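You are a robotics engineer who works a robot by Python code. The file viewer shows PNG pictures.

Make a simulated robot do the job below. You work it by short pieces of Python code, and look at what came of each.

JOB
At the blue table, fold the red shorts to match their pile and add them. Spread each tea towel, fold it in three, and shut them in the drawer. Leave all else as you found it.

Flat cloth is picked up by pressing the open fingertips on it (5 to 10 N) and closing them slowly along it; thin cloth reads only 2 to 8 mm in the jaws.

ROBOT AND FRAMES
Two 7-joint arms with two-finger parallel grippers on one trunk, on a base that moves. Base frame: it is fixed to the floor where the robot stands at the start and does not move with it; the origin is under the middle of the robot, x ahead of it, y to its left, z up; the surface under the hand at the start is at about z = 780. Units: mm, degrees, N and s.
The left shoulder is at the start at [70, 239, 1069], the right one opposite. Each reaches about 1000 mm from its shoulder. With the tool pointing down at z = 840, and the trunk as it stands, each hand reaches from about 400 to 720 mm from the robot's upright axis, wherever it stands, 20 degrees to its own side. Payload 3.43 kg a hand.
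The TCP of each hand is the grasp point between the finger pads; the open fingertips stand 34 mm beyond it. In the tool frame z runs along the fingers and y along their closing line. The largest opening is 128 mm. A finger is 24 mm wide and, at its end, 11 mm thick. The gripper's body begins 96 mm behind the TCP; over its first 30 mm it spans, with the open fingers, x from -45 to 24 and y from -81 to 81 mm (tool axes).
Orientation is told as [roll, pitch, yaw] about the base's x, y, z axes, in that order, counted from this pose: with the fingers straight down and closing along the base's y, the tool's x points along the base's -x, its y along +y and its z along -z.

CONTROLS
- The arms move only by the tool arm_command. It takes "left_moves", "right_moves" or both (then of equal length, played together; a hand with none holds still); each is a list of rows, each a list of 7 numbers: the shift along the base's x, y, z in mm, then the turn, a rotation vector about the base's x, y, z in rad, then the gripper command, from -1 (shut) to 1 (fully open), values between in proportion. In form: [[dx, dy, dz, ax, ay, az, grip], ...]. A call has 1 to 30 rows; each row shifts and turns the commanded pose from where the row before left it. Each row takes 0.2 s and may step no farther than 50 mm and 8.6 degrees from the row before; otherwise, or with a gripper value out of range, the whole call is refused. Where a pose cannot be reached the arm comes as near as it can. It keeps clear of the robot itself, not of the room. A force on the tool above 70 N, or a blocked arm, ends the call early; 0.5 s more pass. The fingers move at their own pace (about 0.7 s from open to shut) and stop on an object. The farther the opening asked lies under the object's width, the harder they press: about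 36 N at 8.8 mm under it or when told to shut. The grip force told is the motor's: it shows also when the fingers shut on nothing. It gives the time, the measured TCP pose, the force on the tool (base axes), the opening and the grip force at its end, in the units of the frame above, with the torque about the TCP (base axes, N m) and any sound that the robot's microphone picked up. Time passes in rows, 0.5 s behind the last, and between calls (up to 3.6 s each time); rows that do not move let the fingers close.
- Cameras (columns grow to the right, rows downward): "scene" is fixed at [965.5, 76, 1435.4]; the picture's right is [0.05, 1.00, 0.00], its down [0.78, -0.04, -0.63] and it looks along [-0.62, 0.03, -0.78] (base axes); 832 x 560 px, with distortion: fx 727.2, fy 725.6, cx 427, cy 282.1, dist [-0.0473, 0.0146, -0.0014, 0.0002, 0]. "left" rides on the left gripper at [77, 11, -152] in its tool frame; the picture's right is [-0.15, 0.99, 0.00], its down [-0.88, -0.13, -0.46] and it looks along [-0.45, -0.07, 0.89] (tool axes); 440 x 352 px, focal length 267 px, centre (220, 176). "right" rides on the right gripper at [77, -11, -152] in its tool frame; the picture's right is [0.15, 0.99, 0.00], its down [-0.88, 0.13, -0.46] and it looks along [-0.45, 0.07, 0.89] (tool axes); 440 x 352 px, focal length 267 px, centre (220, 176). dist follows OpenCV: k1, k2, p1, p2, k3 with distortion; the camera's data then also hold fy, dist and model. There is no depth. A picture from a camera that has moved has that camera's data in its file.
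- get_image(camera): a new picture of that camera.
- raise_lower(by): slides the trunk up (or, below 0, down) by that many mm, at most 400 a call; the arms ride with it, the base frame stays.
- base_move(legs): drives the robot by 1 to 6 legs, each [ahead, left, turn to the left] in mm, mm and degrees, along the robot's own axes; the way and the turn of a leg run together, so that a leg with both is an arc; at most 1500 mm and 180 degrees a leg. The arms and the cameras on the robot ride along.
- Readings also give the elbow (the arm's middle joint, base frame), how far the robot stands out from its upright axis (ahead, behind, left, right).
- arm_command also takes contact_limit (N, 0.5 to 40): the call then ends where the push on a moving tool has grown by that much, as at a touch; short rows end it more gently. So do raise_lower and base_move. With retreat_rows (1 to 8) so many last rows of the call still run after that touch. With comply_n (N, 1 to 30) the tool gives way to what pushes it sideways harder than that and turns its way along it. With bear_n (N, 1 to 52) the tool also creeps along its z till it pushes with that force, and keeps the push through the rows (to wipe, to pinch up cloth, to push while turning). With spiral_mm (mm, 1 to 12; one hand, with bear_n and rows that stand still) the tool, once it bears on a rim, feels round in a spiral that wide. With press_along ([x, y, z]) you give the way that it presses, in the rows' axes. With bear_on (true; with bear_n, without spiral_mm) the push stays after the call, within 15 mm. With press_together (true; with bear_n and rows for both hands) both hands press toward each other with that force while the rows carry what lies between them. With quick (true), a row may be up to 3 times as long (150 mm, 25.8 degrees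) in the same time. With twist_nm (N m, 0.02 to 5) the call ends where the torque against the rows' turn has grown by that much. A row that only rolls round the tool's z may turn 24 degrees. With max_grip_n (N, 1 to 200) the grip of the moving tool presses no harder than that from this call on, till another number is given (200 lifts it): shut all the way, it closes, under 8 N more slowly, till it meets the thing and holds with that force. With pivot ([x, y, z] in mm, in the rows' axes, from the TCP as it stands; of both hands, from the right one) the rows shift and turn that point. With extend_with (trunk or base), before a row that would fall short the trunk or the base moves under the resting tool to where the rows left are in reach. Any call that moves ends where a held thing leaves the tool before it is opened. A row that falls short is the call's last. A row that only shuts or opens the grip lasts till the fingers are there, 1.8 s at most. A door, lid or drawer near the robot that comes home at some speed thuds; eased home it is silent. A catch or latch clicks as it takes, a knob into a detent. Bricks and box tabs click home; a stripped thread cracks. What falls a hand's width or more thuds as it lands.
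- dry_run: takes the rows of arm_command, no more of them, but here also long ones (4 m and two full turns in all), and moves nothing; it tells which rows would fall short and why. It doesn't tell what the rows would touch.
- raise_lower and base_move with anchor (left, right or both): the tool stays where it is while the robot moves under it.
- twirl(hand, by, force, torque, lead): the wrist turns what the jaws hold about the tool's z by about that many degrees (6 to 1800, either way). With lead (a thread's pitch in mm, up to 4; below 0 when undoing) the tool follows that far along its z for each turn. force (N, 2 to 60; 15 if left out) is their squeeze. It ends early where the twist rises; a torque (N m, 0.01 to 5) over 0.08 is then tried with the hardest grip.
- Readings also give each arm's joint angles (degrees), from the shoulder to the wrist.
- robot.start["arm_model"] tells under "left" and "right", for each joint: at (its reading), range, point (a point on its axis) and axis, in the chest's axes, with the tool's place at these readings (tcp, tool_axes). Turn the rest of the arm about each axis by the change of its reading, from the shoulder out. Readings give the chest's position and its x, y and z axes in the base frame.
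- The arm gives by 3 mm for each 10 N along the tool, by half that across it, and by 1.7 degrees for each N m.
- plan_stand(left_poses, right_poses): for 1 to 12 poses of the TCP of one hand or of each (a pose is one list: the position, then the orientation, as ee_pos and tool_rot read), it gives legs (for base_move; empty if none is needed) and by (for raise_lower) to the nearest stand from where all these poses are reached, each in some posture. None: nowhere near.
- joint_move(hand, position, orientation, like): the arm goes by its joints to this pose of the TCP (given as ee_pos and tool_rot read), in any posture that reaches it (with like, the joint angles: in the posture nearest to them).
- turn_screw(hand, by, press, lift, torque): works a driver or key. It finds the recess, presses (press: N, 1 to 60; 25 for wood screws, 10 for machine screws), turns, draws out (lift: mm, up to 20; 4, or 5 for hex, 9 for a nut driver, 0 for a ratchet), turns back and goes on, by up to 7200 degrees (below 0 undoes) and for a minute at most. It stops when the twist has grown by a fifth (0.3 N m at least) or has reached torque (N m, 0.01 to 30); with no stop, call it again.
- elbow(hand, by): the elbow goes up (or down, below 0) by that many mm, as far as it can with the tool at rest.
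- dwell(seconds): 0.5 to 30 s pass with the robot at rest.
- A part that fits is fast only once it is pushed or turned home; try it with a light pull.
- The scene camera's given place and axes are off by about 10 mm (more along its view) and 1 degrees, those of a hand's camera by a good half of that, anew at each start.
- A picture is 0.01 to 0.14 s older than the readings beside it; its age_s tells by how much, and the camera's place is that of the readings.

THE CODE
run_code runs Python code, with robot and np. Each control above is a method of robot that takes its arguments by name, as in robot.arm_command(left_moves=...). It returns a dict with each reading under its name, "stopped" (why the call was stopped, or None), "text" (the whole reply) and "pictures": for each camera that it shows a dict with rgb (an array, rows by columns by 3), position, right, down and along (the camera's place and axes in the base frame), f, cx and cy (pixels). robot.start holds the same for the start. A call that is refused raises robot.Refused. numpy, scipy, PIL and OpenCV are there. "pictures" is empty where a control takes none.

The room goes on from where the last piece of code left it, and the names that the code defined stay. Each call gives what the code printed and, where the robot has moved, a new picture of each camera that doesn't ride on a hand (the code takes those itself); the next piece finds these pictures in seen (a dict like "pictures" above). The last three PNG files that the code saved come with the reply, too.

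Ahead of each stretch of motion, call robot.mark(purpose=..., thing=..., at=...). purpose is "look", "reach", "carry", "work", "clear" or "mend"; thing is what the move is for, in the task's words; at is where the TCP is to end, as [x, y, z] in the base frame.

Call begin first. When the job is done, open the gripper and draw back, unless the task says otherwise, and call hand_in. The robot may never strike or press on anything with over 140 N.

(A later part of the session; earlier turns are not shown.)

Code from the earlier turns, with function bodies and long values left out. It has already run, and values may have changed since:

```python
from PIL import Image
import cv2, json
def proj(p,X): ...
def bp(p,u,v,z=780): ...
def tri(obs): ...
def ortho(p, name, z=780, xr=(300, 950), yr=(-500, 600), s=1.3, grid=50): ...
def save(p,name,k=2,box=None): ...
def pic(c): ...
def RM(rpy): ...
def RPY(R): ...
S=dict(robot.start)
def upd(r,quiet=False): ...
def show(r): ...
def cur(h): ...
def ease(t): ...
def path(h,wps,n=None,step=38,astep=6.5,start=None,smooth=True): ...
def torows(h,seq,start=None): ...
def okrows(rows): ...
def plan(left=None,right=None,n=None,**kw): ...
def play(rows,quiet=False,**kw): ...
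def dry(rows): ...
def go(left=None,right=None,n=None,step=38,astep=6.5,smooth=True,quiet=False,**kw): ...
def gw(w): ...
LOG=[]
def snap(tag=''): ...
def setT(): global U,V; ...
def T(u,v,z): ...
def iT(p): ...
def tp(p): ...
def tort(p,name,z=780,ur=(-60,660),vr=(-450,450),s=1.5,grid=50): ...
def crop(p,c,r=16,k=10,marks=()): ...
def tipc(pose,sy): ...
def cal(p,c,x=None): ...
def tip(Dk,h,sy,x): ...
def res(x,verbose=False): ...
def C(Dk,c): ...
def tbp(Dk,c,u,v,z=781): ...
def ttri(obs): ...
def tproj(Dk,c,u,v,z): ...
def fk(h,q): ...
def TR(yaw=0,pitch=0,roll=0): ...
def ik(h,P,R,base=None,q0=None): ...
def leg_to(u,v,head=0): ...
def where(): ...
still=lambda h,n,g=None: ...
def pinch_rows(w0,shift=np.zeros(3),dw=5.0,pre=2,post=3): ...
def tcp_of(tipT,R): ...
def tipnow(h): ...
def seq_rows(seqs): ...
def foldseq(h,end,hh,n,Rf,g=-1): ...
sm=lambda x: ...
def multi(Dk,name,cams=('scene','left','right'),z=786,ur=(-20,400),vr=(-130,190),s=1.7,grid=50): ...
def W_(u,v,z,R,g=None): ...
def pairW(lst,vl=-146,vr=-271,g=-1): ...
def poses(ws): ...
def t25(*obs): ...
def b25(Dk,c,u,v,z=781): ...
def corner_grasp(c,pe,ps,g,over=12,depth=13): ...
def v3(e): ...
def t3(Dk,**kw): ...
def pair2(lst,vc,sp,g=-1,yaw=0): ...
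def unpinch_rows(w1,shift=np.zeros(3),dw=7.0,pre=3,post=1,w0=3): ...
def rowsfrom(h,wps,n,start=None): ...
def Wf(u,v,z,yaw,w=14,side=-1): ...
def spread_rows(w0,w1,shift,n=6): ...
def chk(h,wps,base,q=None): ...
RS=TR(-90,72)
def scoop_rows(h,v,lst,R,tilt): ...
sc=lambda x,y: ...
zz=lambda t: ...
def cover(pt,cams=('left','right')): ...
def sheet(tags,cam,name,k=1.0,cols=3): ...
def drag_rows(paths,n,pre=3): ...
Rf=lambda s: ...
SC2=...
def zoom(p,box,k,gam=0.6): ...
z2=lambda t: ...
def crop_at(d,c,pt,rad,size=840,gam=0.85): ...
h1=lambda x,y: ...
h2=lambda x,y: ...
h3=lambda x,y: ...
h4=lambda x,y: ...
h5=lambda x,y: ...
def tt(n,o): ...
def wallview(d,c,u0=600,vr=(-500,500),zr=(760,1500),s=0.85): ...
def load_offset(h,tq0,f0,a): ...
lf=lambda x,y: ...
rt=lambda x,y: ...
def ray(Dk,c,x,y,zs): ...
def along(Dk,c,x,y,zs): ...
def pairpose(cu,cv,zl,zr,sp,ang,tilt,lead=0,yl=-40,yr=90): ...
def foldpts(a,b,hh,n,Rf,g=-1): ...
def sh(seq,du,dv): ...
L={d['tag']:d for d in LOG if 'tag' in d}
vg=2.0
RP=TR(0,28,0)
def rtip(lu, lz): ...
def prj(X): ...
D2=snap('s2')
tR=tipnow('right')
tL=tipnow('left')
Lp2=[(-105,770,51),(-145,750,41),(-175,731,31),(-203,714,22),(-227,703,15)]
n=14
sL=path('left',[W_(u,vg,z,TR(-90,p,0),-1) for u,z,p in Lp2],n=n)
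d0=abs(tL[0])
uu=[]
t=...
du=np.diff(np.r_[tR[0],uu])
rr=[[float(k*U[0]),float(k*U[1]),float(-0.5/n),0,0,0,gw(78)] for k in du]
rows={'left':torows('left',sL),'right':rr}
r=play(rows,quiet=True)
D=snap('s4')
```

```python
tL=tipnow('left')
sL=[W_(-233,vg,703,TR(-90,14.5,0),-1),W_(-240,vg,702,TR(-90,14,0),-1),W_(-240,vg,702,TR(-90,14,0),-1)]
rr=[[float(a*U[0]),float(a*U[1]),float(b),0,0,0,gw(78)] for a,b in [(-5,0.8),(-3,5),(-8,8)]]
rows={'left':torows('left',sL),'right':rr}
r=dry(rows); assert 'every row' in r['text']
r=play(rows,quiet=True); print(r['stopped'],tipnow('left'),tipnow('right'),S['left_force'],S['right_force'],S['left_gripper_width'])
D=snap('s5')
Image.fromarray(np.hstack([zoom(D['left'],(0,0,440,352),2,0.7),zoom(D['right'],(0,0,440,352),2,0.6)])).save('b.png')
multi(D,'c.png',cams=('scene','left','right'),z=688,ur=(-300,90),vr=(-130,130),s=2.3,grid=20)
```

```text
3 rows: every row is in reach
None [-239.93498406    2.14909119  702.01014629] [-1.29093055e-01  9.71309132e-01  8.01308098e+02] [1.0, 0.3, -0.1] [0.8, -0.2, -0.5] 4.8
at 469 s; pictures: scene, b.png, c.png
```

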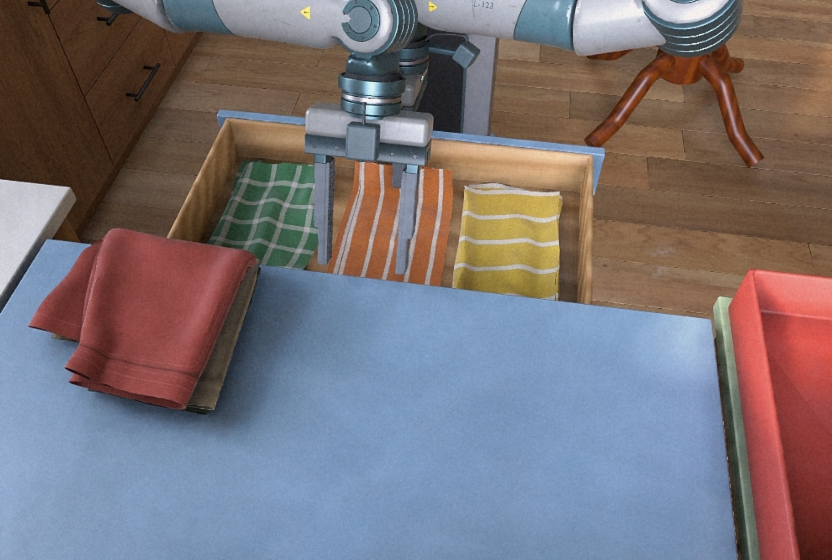

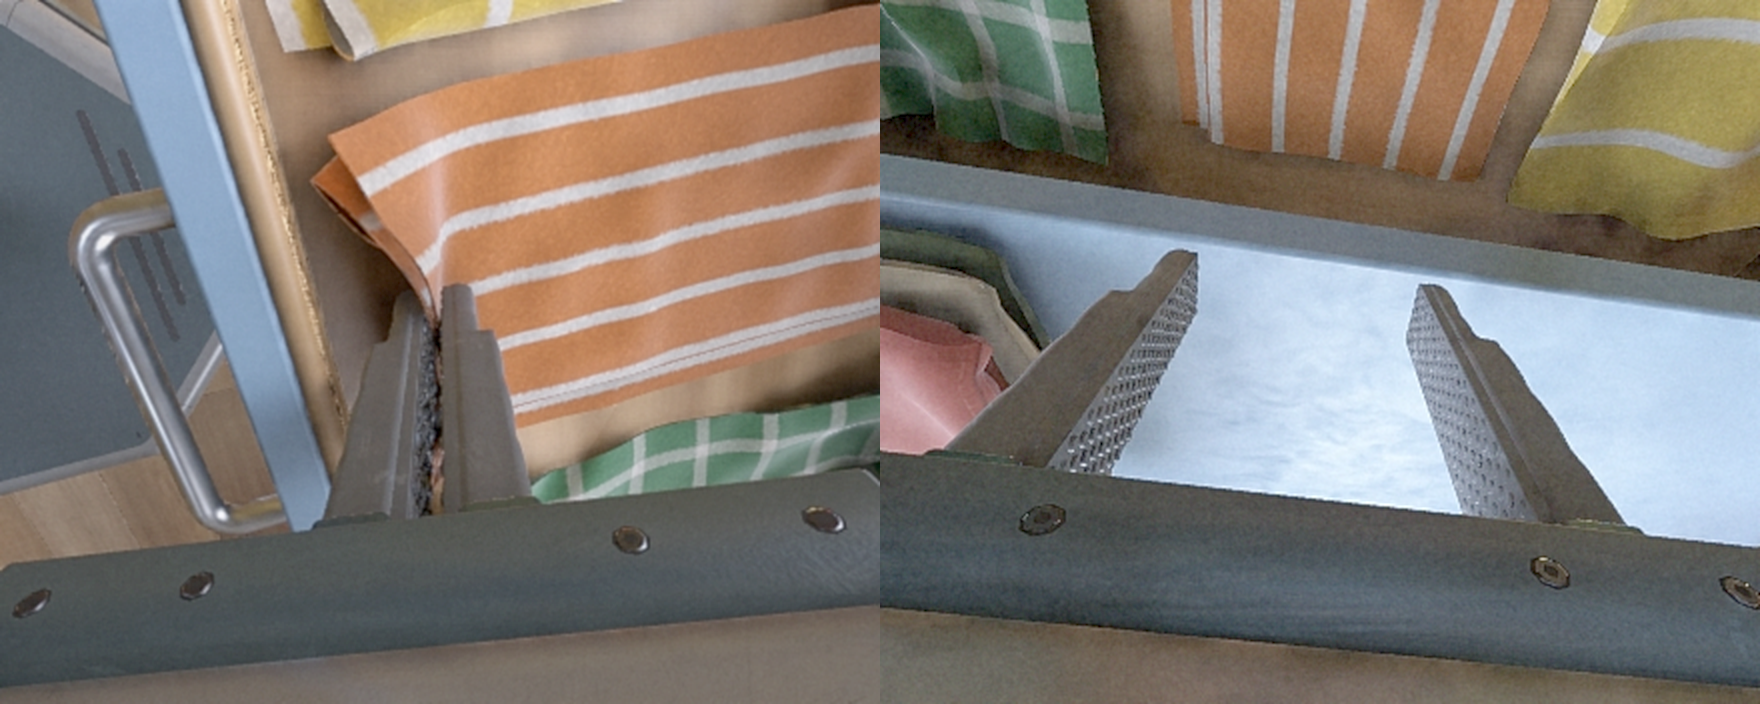

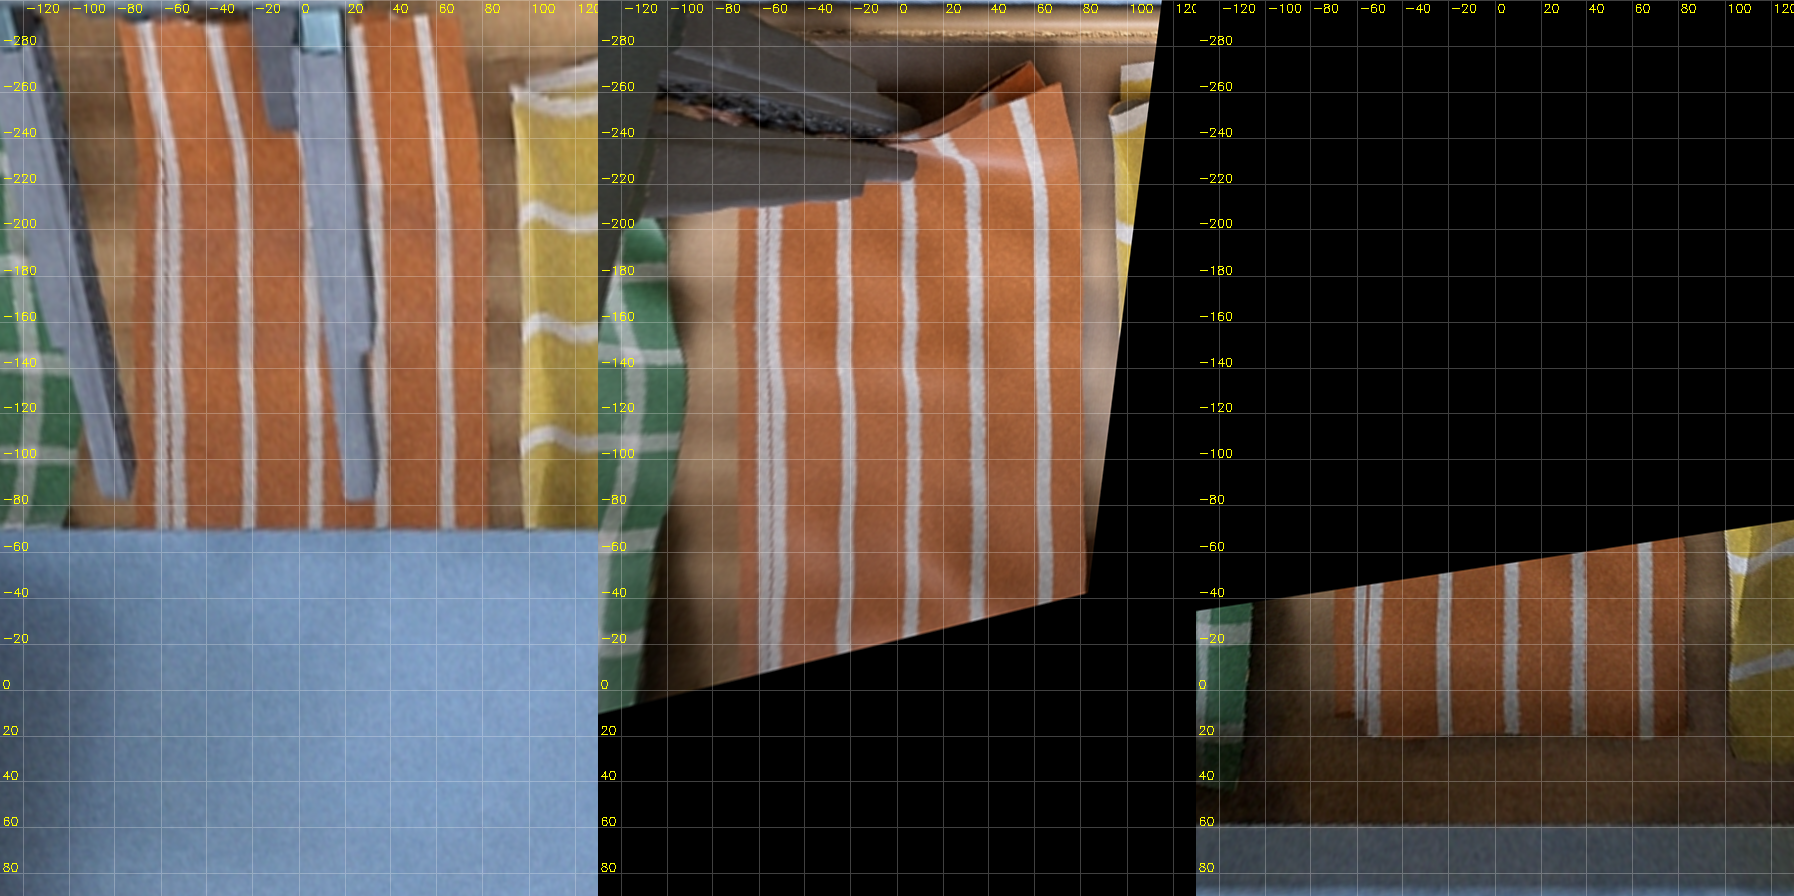

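```python
R14=TR(-90,14,0)
t=tipnow('left')
r0=plan(left=[W_(t[0]+5.8,vg,t[2]+1.5,R14,gw(20))],n=2)
for x in r0['left']: x[6]=gw(20)
r0['left']=r0['left']+[[0,0,0,0,0,0,gw(20)]]
robot.mark(purpose='clear',thing='orange tea towel',at=[float(x) for x in tcp_of((-262,vg,795),R14)])
r=play(r0,quiet=True); print(r['stopped'],tipnow('left'),S['left_force'],S['left_gripper_width'])
Lw=[W_(-237,vg,722,R14,gw(20)),W_(-243,vg,752,R14,gw(20)),W_(-262,vg,798,TR(-90,10,0),gw(14))]
Rw=[W_(2,-10,835,TR(0,22,0),gw(78)),W_(-10,-110,900,TR(0,8,0),gw(78))]
rows=plan(left=Lw,right=Rw,n=9)
r=dry(rows); assert 'every row' in r['text']
r=play(rows,quiet=True); print(r['stopped'],tipnow('left'),tipnow('right'),S['left_force'])
D=snap('s6')
Image.fromarray(np.hstack([zoom(D['left'],(0,0,440,352),2,0.7),zoom(D['right'],(0,0,440,352),2,0.6)])).save('b.png')
multi(D,'c.png',cams=('scene','left','right'),z=688,ur=(-320,90),vr=(-280,280),s=1.15,grid=50)
```

```text
None [-234.30327216    1.68025295  703.39568989] [0.7, 0.4, -0.5] 19.8
9 rows: every row is in reach
None [-261.98494346    1.90881484  797.80628291] [  -9.7348504  -109.64570197  899.52313989] [0.8, -0.2, -0.7]
at 472 s; pictures: scene, b.png, c.png
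```

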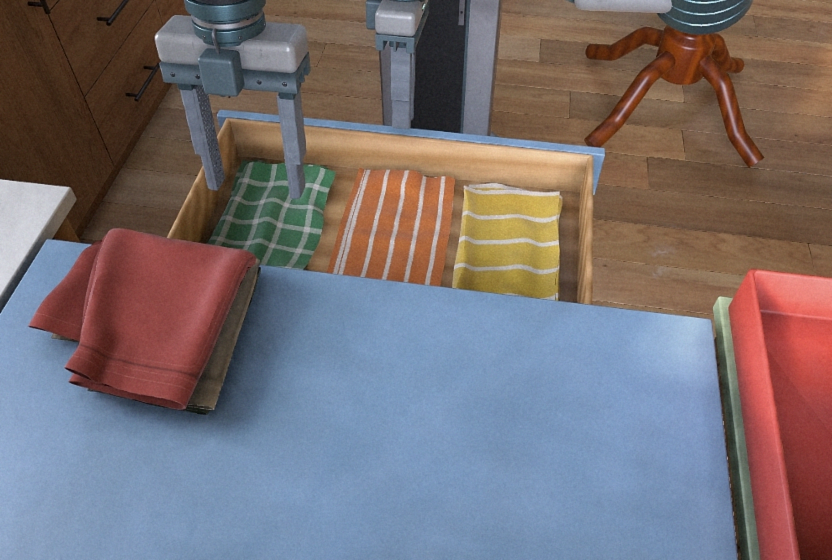

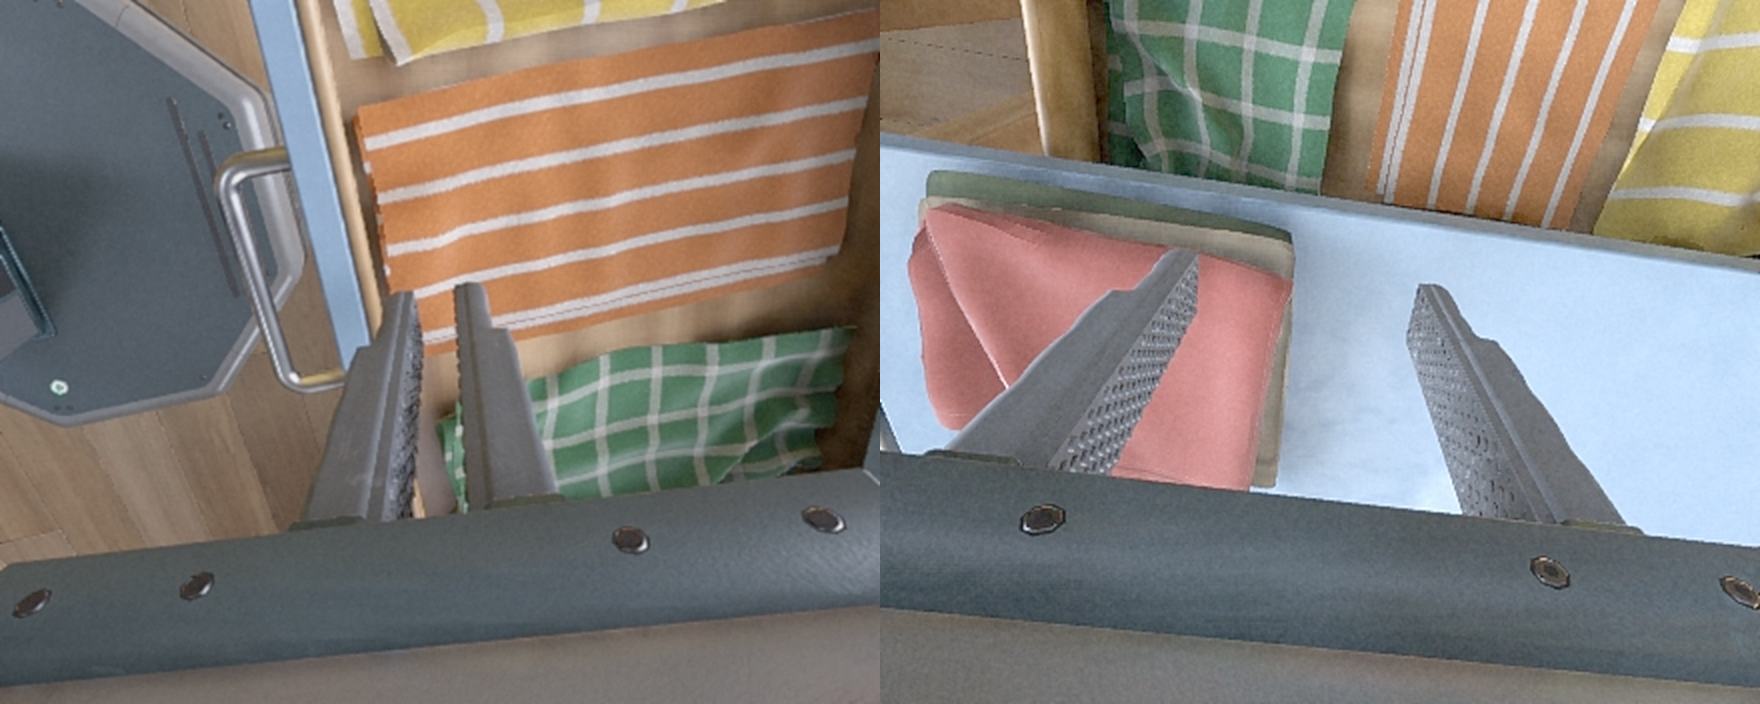

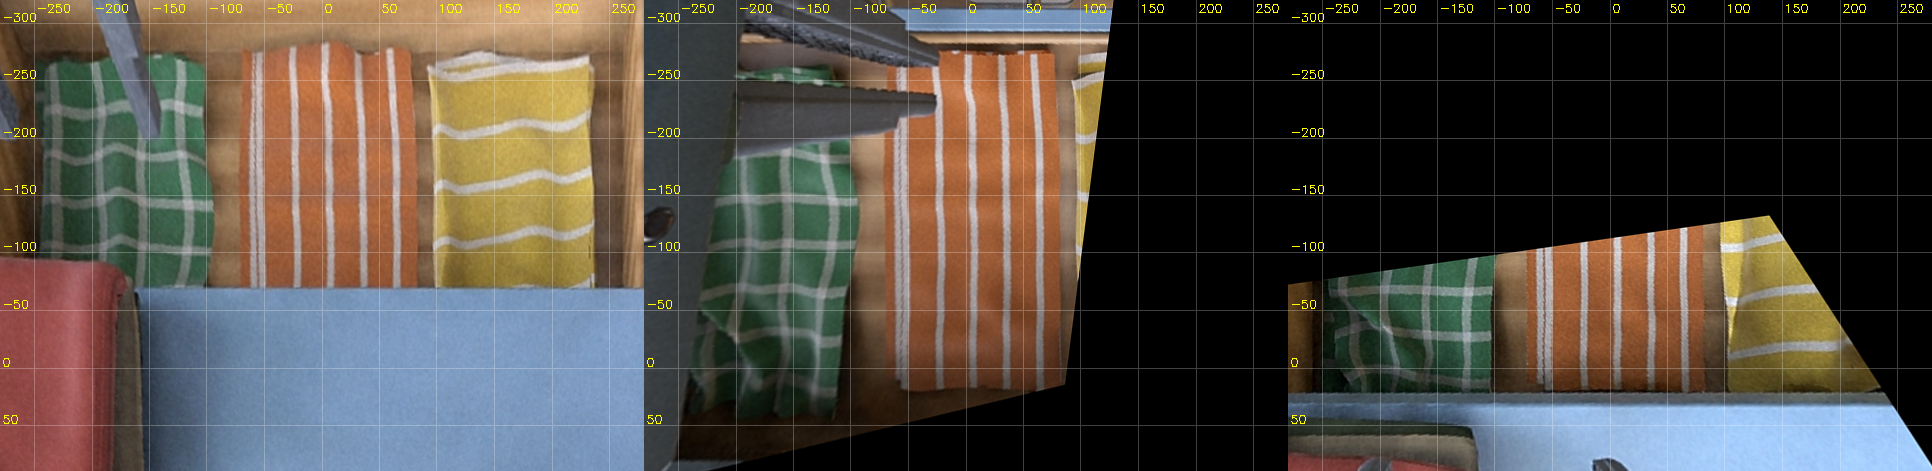

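```python
ims=[pic('scene')['rgb'].astype(float) for i in range(6)]
p=dict(D['scene']); p['rgb']=np.clip(np.mean(ims,0),0,255).astype(np.uint8)
Image.fromarray(zoom(p,(170,100,620,310),4,0.8)).save('a.png')
s0=robot.start['pictures']['scene']
Image.fromarray(np.hstack([s0['rgb'],p['rgb']])).save('b.png')
# handle bar in the left picture
for x,y in [(113,105),(127,145),(140,180)]:
    print(tbp(D,'left',x,y,715))
for x,y in [(131,5),(150,90),(170,175)]: print('panel',tbp(D,'left',x,y,755))
Image.fromarray(zoom(D['left'],(80,0,280,220),5,0.8)).save('c.png')
```

```text
[-344.4   42.2  715. ]
[-343.5    1.5  715. ]
[-341.7  -39.5  715. ]
panel [-301.5  112.7  755. ]
panel [-303.4   54.2  755. ]
panel [-305.  -23.  755.]
at 472 s; pictures: a.png, b.png, c.png
```

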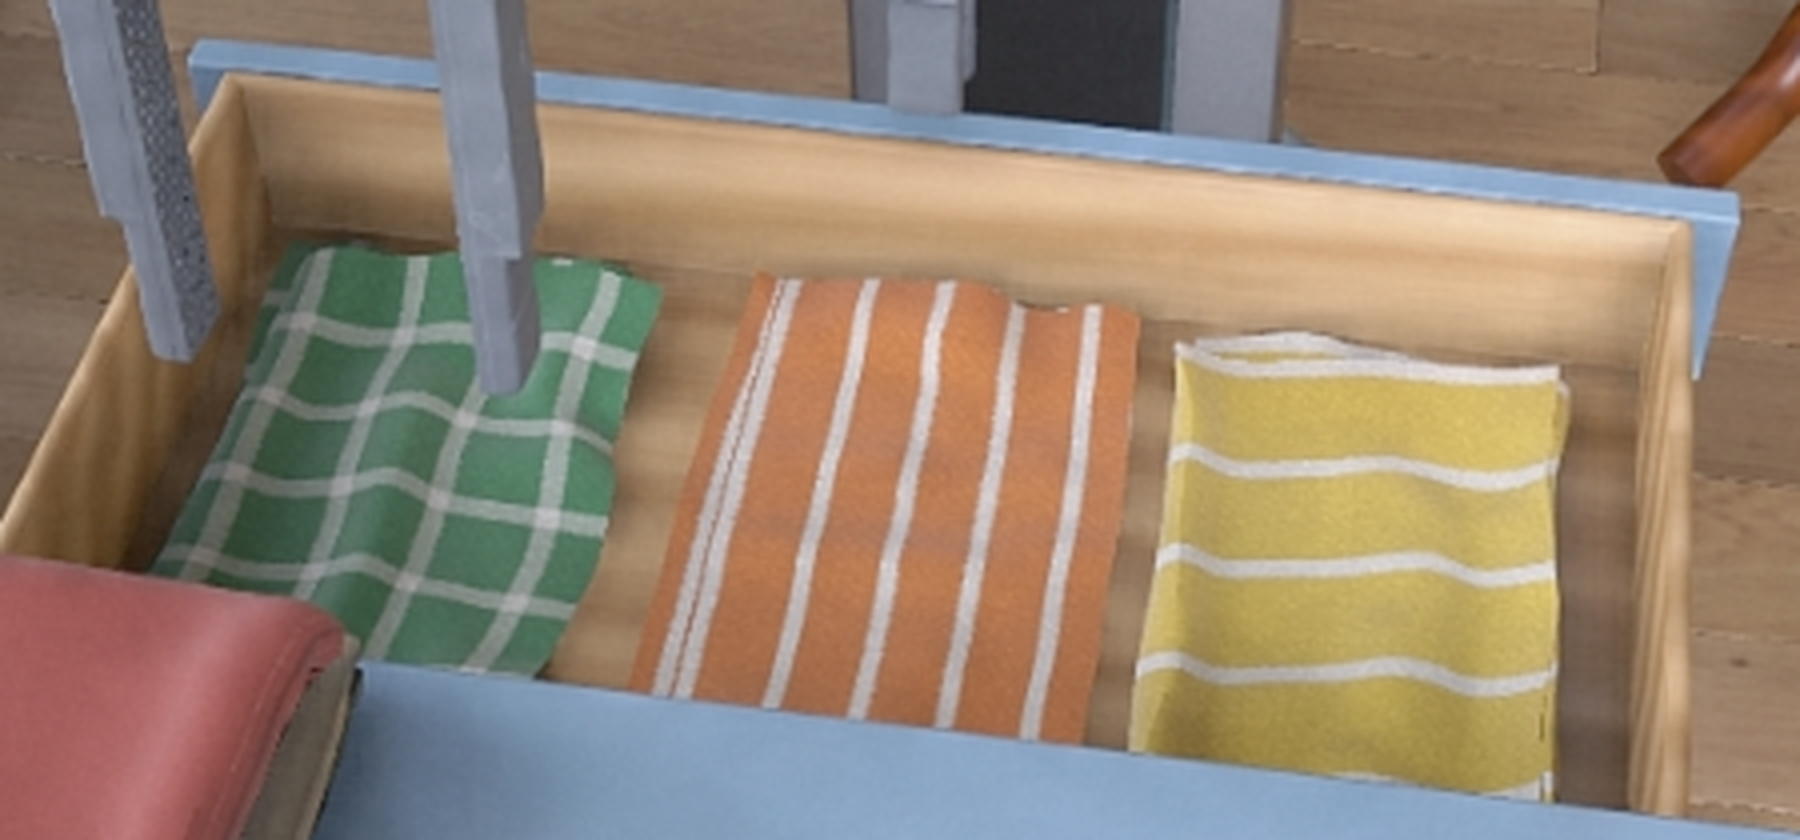

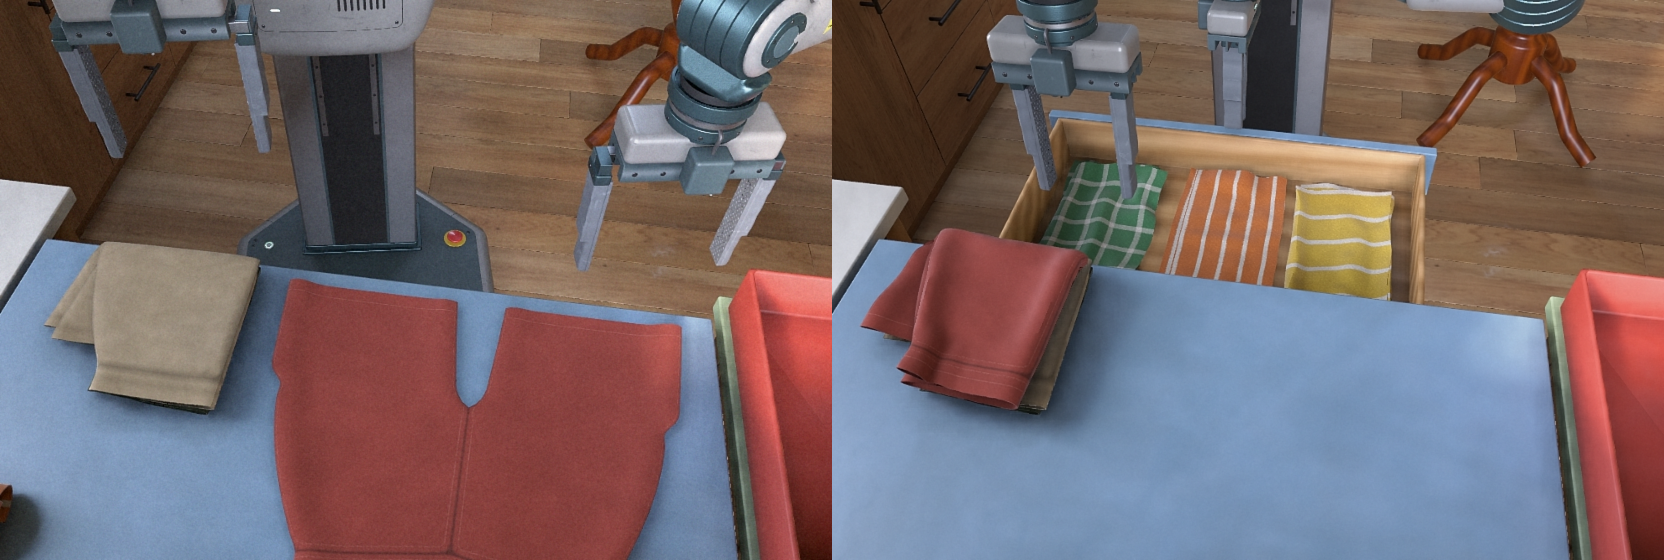

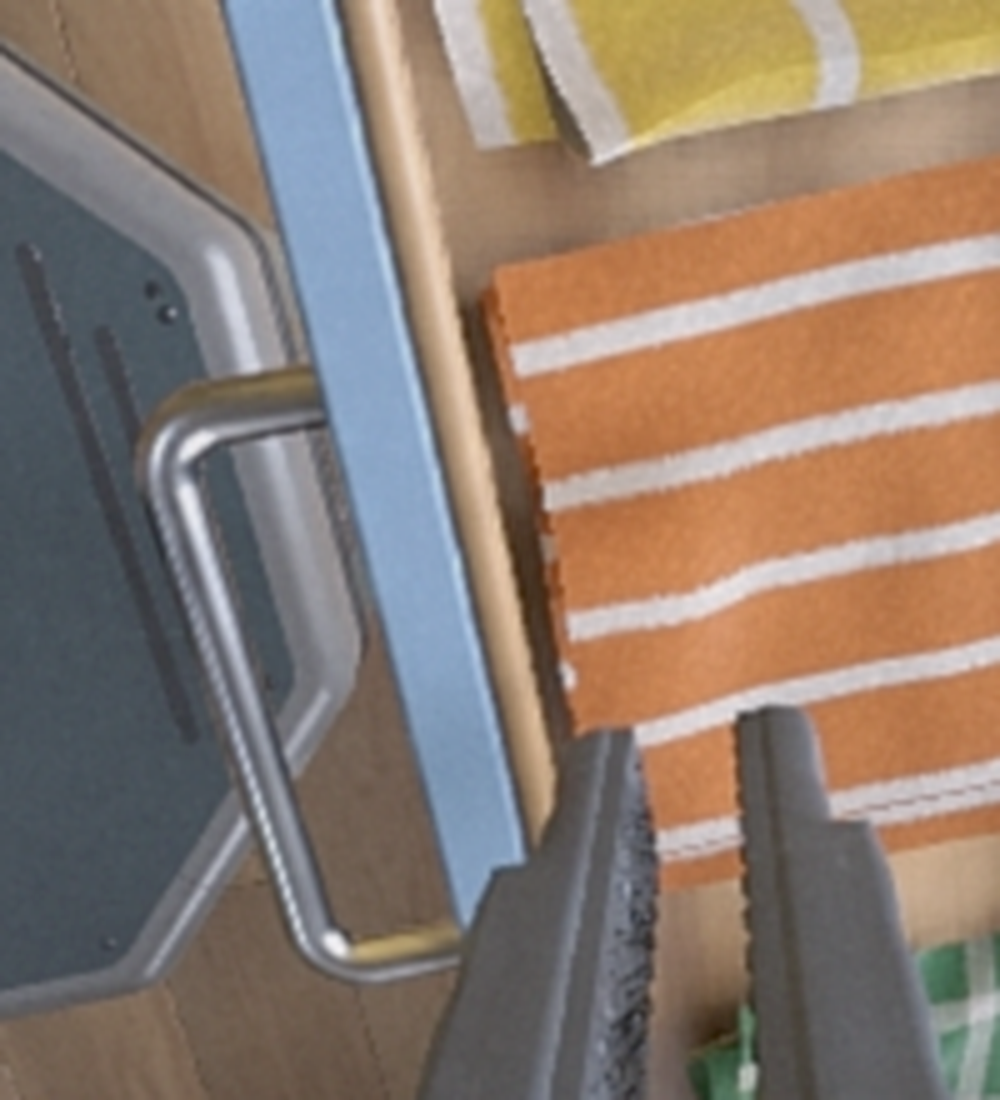

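```python
pH=12
RHc=TR(-90,pH,0); a=np.array([np.sin(np.radians(pH)),-np.cos(np.radians(pH))])
tip=np.array([-343.2,715])+16*a
Lw=[W_(-322,vg,790,TR(-90,11,0),gw(26)),W_(tip[0]-a[0]*48,vg,tip[1]-a[1]*48,RHc,gw(28)),W_(tip[0],vg,tip[1],RHc,gw(28))]
rows=plan(left=Lw,n=10)
r=dry(rows); assert 'every row' in r['text']
seq=path('left',Lw,n=10)+[W_(tip[0]+k,vg,tip[1],RHc,-1) for k in (50,100,150,200,250,315)]
r=dry({'left':torows('left',seq)}); assert 'every row' in r['text']
robot.mark(purpose='reach',thing='drawer',at=[float(x) for x in Lw[-1][0]])
r=play(rows,quiet=True); print(r['stopped'],tipnow('left'),S['left_force'])
D=snap('t0')
Image.fromarray(zoom(D['left'],(0,0,440,352),2.5,0.8)).save('b.png')
```

```text
10 rows: every row is in reach
16 rows: every row is in reach
None [-339.48461354    2.22367475  698.73115055] [0.4, 0.3, 0.1]
at 475 s; pictures: scene, b.png
```

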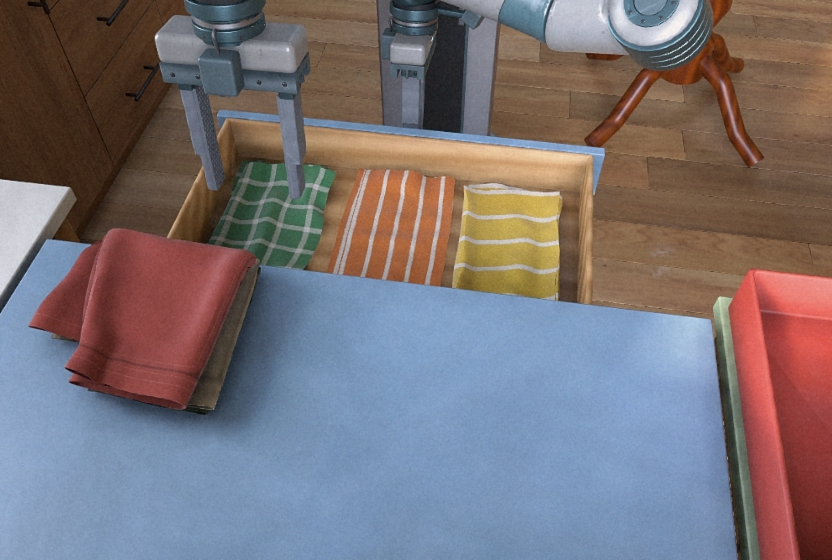

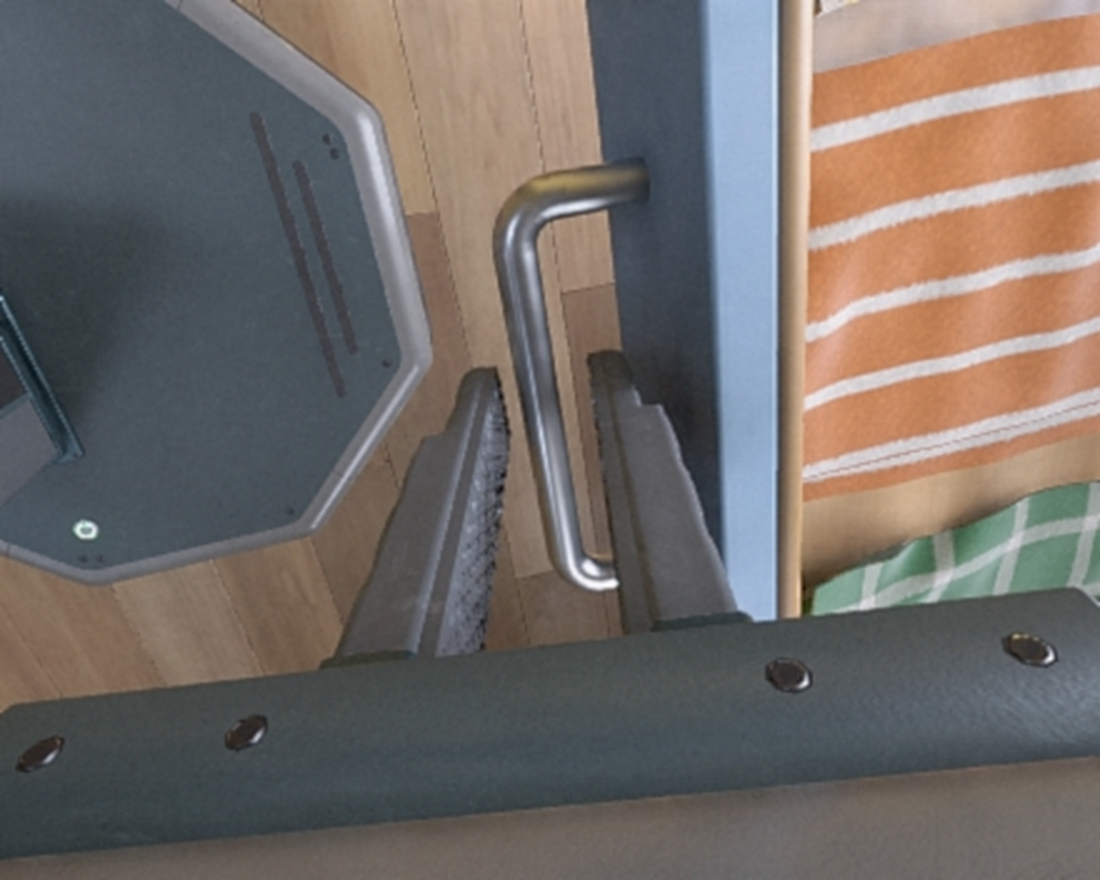

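```python
pH=20
RHc=TR(-90,pH,0); a=np.array([np.sin(np.radians(pH)),-np.cos(np.radians(pH))])
tip=np.array([-343.0,715])+16*a
rows=plan(left=[W_(tip[0],vg,tip[1],RHc,gw(22))],n=3)
rows['left']+= [[0,0,0,0,0,0,-1]]*2
r=dry(rows); assert 'every row' in r['text']
robot.mark(purpose='work',thing='drawer',at=[float(x) for x in tcp_of((tip[0]+310,vg,tip[1]),RHc)])
r=play(rows,quiet=True,max_grip_n=15); print(r['stopped'],tipnow('left'),S['left_force'],S['left_gripper_width'],S['left_gripper_force'])
t=tipnow('left')
rows=plan(left=[W_(t[0]+290,t[1],t[2],RHc,-1)],right=[W_(-70,-235,915,TR(0,4,0),gw(100))],n=16)
r=dry(rows); assert 'every row' in r['text']
r=play(rows,quiet=True); print(r['stopped'],tipnow('left'),S['left_force'],S['left_gripper_width'])
print(r['text'][-400:])
rr=[[float(5*U[0]),float(5*U[1]),0,0,0,0,-1]]*6
r=play({'left':rr},quiet=True,contact_limit=7); print(r['stopped'],tipnow('left'),S['left_force'],S['left_gripper_width'])
print(r['text'])
D=snap('t1')
Image.fromarray(np.hstack([zoom(L['h0']['left'],(0,0,440,352),2,0.7),zoom(D['left'],(0,0,440,352),2,0.7)])).save('b.png')
```

```text
5 rows: every row is in reach
None [-338.40639246    0.88501216  700.33142099] [-1.3, -1.5, -0.8] 12.0 14.4
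16 rows: every row is in reach
None [-48.35602501   1.52050834 700.29167462] [-2.2, -0.1, -0.1] 12.0
, -410.0, 1115.0]
left joints allow a turn about the tool's z of: [200.0, -230.0]
right joints allow a turn about the tool's z of: [110.0, -240.0]
trunk travel left (down, up): [-732.0, 208.0]
robot x, y, heading: [-212.1, 158.1, -11.6]
stands out: [630.0, 300.0, 390.0, 580.0]
chest position: [-206.9, 153.9, 1252.3]
chest axes: [[0.9798, -0.2, -0.004], [0.2, 0.9798, 0.001], [0.0038, -0.0018, 1.0]]
stopped in row 6 (left hand): the force on the tool changed by as much as was asked; the commanded pose now lies on the row's line, as far along as the tool got [-28.81390556   1.55754113 700.33064192] [-0.4, -0.3, -0.9] 12.0
clock: 483.4
left_ee_pos: [395.8, 44.4, 732.3]
left_tool_rot: [19.9, 0.3, -101.3]
left_force: [-0.4, -0.3, -0.9]
left_moment: [0.02, 0.16, 0.34]
left_gripper_width: 12.0
left_gripper_force: 14.9
left_joint angles: [69.6, 13.8, -108.4, 89.0, 47.1, -66.9, 1.4]
left_elbow: [305.0, 369.0, 1096.0]
right_ee_pos: [316.2, -180.0, 949.0]
right_tool_rot: [0.0, -4.1, -11.5]
right_force: [1.0, 0.3, 0.8]
right_moment: [-0.04, 0.18, -0.01]
right_gripper_width: 100.2
right_gripper_force: 0.0
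right_joint angles: [63.9, 41.3, -63.9, 110.2, 70.2, -101.9, 61.7]
right_elbow: [63.0, -411.0, 1115.0]
left joints allow a turn about the tool's z of: [200.0, -230.0]
trunk travel left (down, up): [-733.0, 207.0]
robot x, y, heading: [-212.0, 158.1, -11.6]
stands out: [650.0, 300.0, 390.0, 580.0]
chest position: [-206.5, 153.9, 1252.2]
chest axes: [[0.9798, -0.2001, -0.0043], [0.2001, 0.9798, 0.0009], [0.004, -0.0018, 1.0]]
heard: thud
stopped in row 6 (left hand): the force on the tool changed by as much as was asked; the commanded pose now lies on the row's line, as far along as the tool got
at 483 s; pictures: scene, b.png
```

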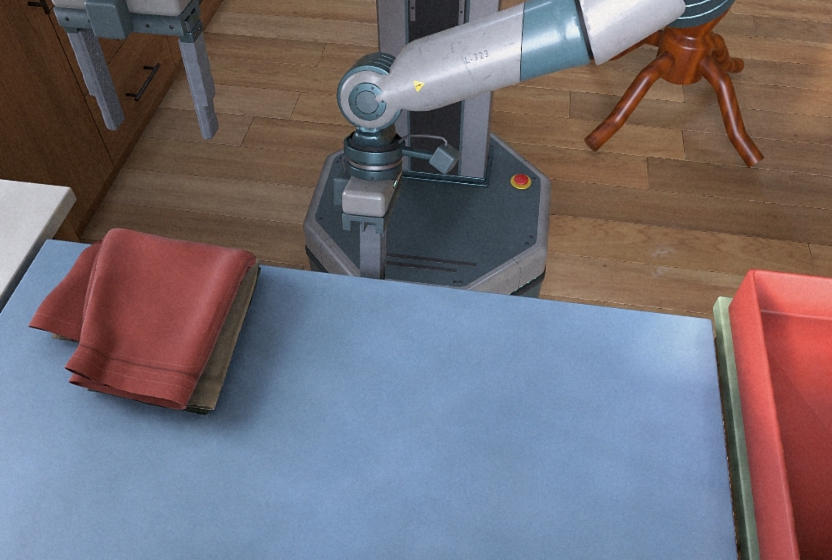

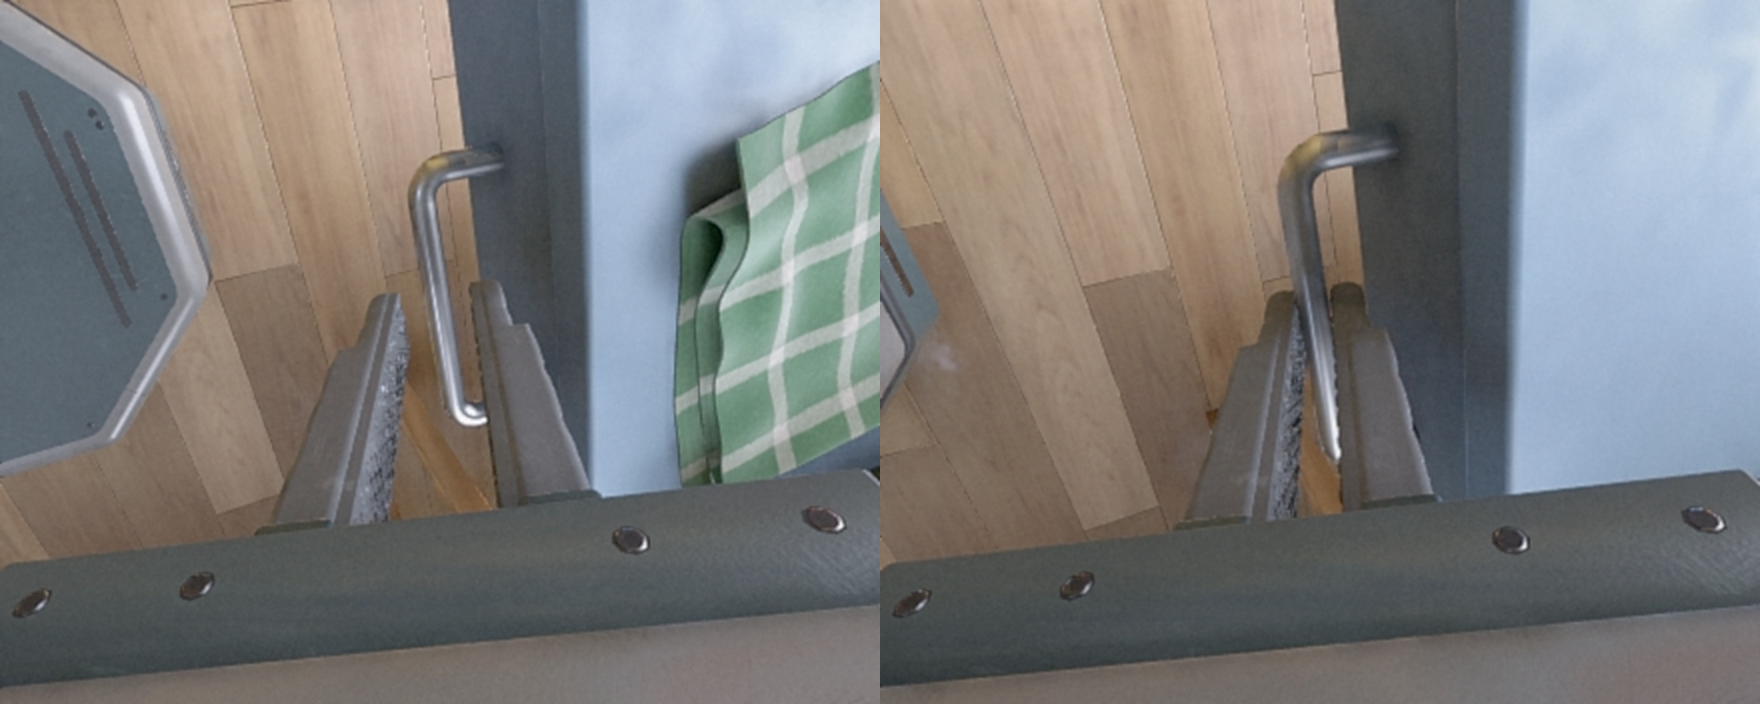

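```python
t=tipnow('left')
robot.mark(purpose='clear',thing='drawer',at=[float(x) for x in tcp_of((-150,150,900),TR(-45,5,0))])
r=play({'left':still('left',3,gw(26))},quiet=True,max_grip_n=200); print(r['stopped'],tipnow('left'),S['left_force'],S['left_gripper_width'])
Lw=[W_(t[0]-a[0]*45,t[1],t[2]-a[1]*45,RHc,gw(26)),W_(-95,30,820,TR(-84,14,0),gw(50)),W_(-150,150,890,TR(-60,6,0),1.0)]
Rw=[W_(-130,-235,915,TR(0,2,0),1.0)]
rows=plan(left=Lw,right=Rw,n=12)
r=dry(rows); assert 'every row' in r['text']
r=play(rows,quiet=True); print(r['stopped'],tipnow('left'),tipnow('right'),S['left_gripper_width'],S['right_gripper_width'], 'heard' in r['text'])
D=snap('end')
Image.fromarray(np.hstack([zoom(D['left'],(0,0,440,352),2,0.7),zoom(D['right'],(0,0,440,352),2,0.7)])).save('b.png')
tort(C(D,'left'),'c.png',z=715,ur=(-120,80),vr=(-120,200),s=3,grid=20)
Image.fromarray(np.hstack([s0['rgb'],D['scene']['rgb']])).save('a.png')
```

```text
None [-28.26857815   2.33975674 700.33098276] [0.6, 0.1, -0.8] 25.9
12 rows: every row is in reach
None [-150.22888527  151.13230721  889.71178416] [-129.80881155 -234.5312246   914.92288636] 127.8 126.2 False
at 489 s; pictures: scene, b.png, c.png, a.png
```

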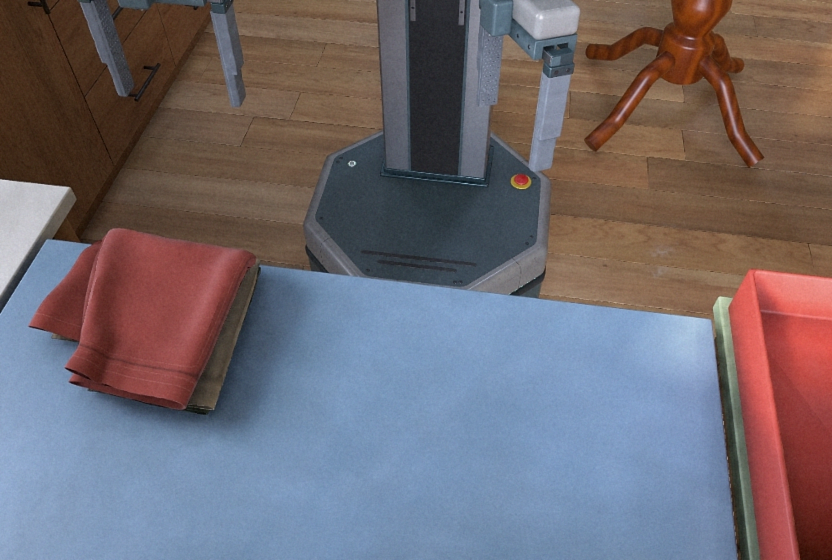

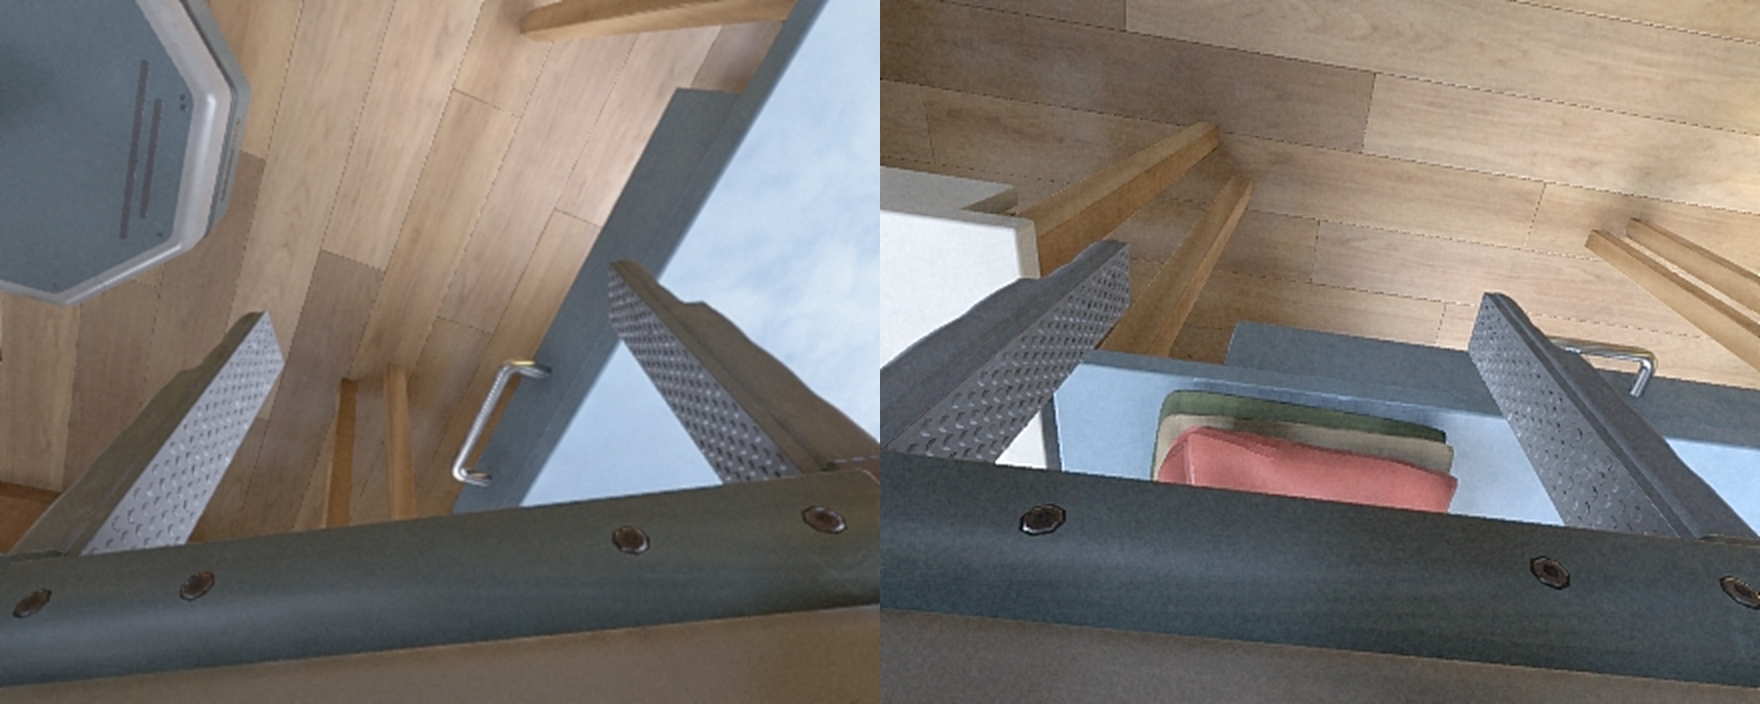

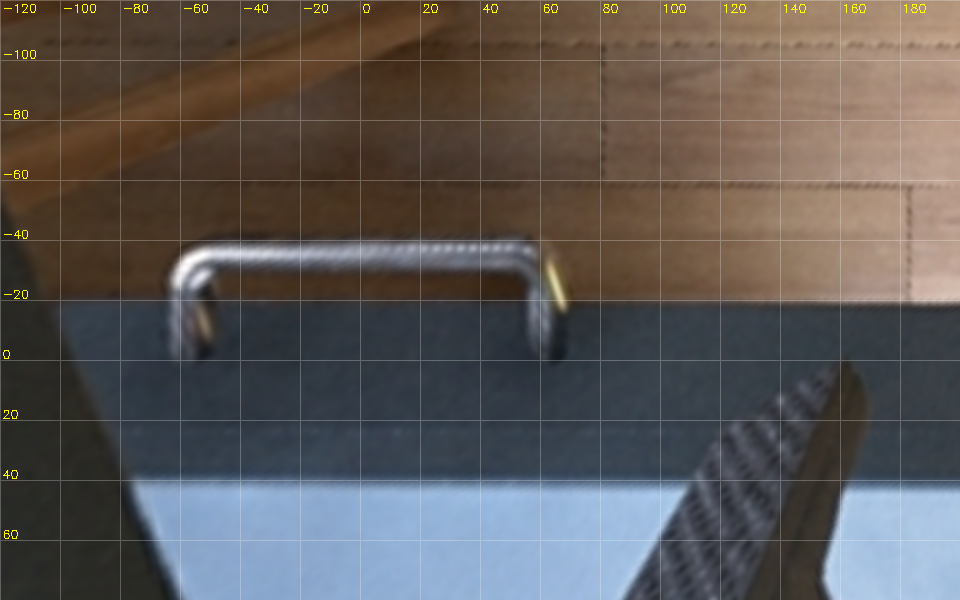

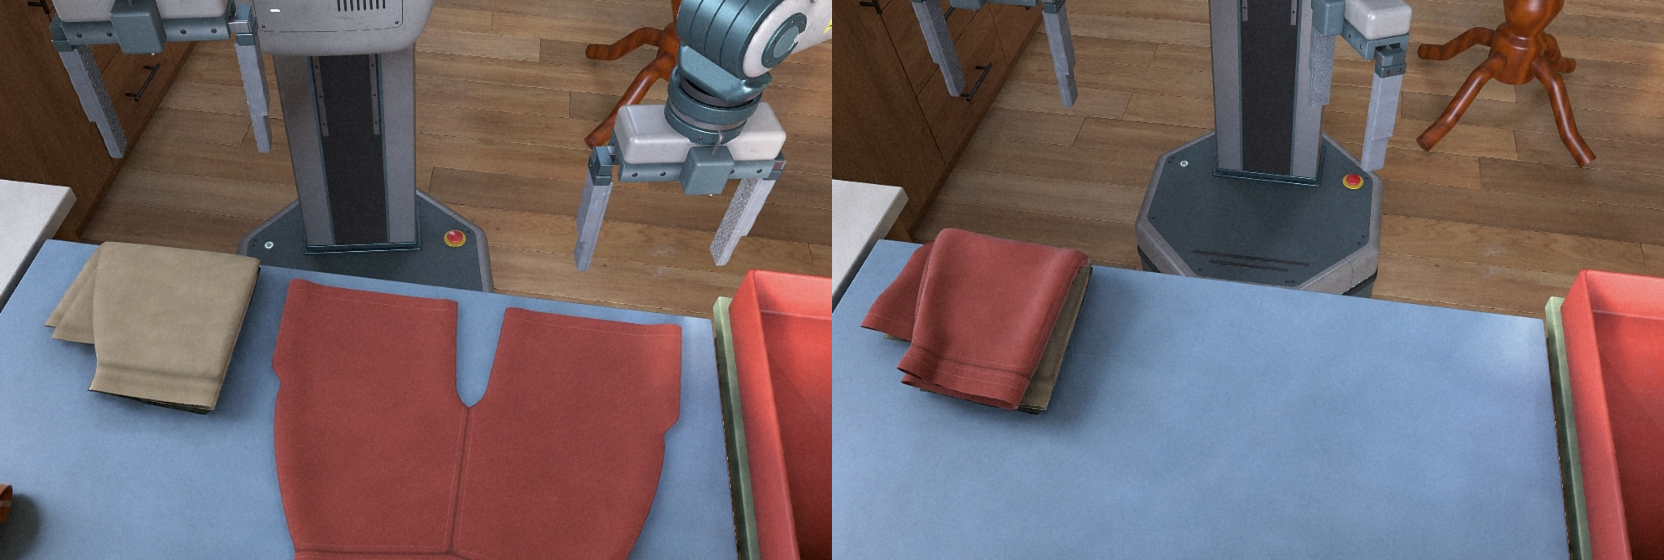

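```python
L={d['tag']:d for d in LOG if 'tag' in d}
ims=[]
for t,c in [('o_hi','left'),('o_hi','right'),('y_hi','left'),('o_hang2','right'),('o_hang2','left'),('y_d1','left'),('s0','left'),('o_hang','left'),('o_hang','right')]:
    im=zoom(L[t][c],(0,0,440,352),1.35,0.8).copy(); cv2.putText(im,t+' '+c,(5,18),0,0.6,(255,255,0),2); ims.append(im)
Image.fromarray(np.vstack([np.hstack(ims[i:i+3]) for i in (0,3,6)])).save('a.png')
```

```text
at 489 s; pictures: a.png
```

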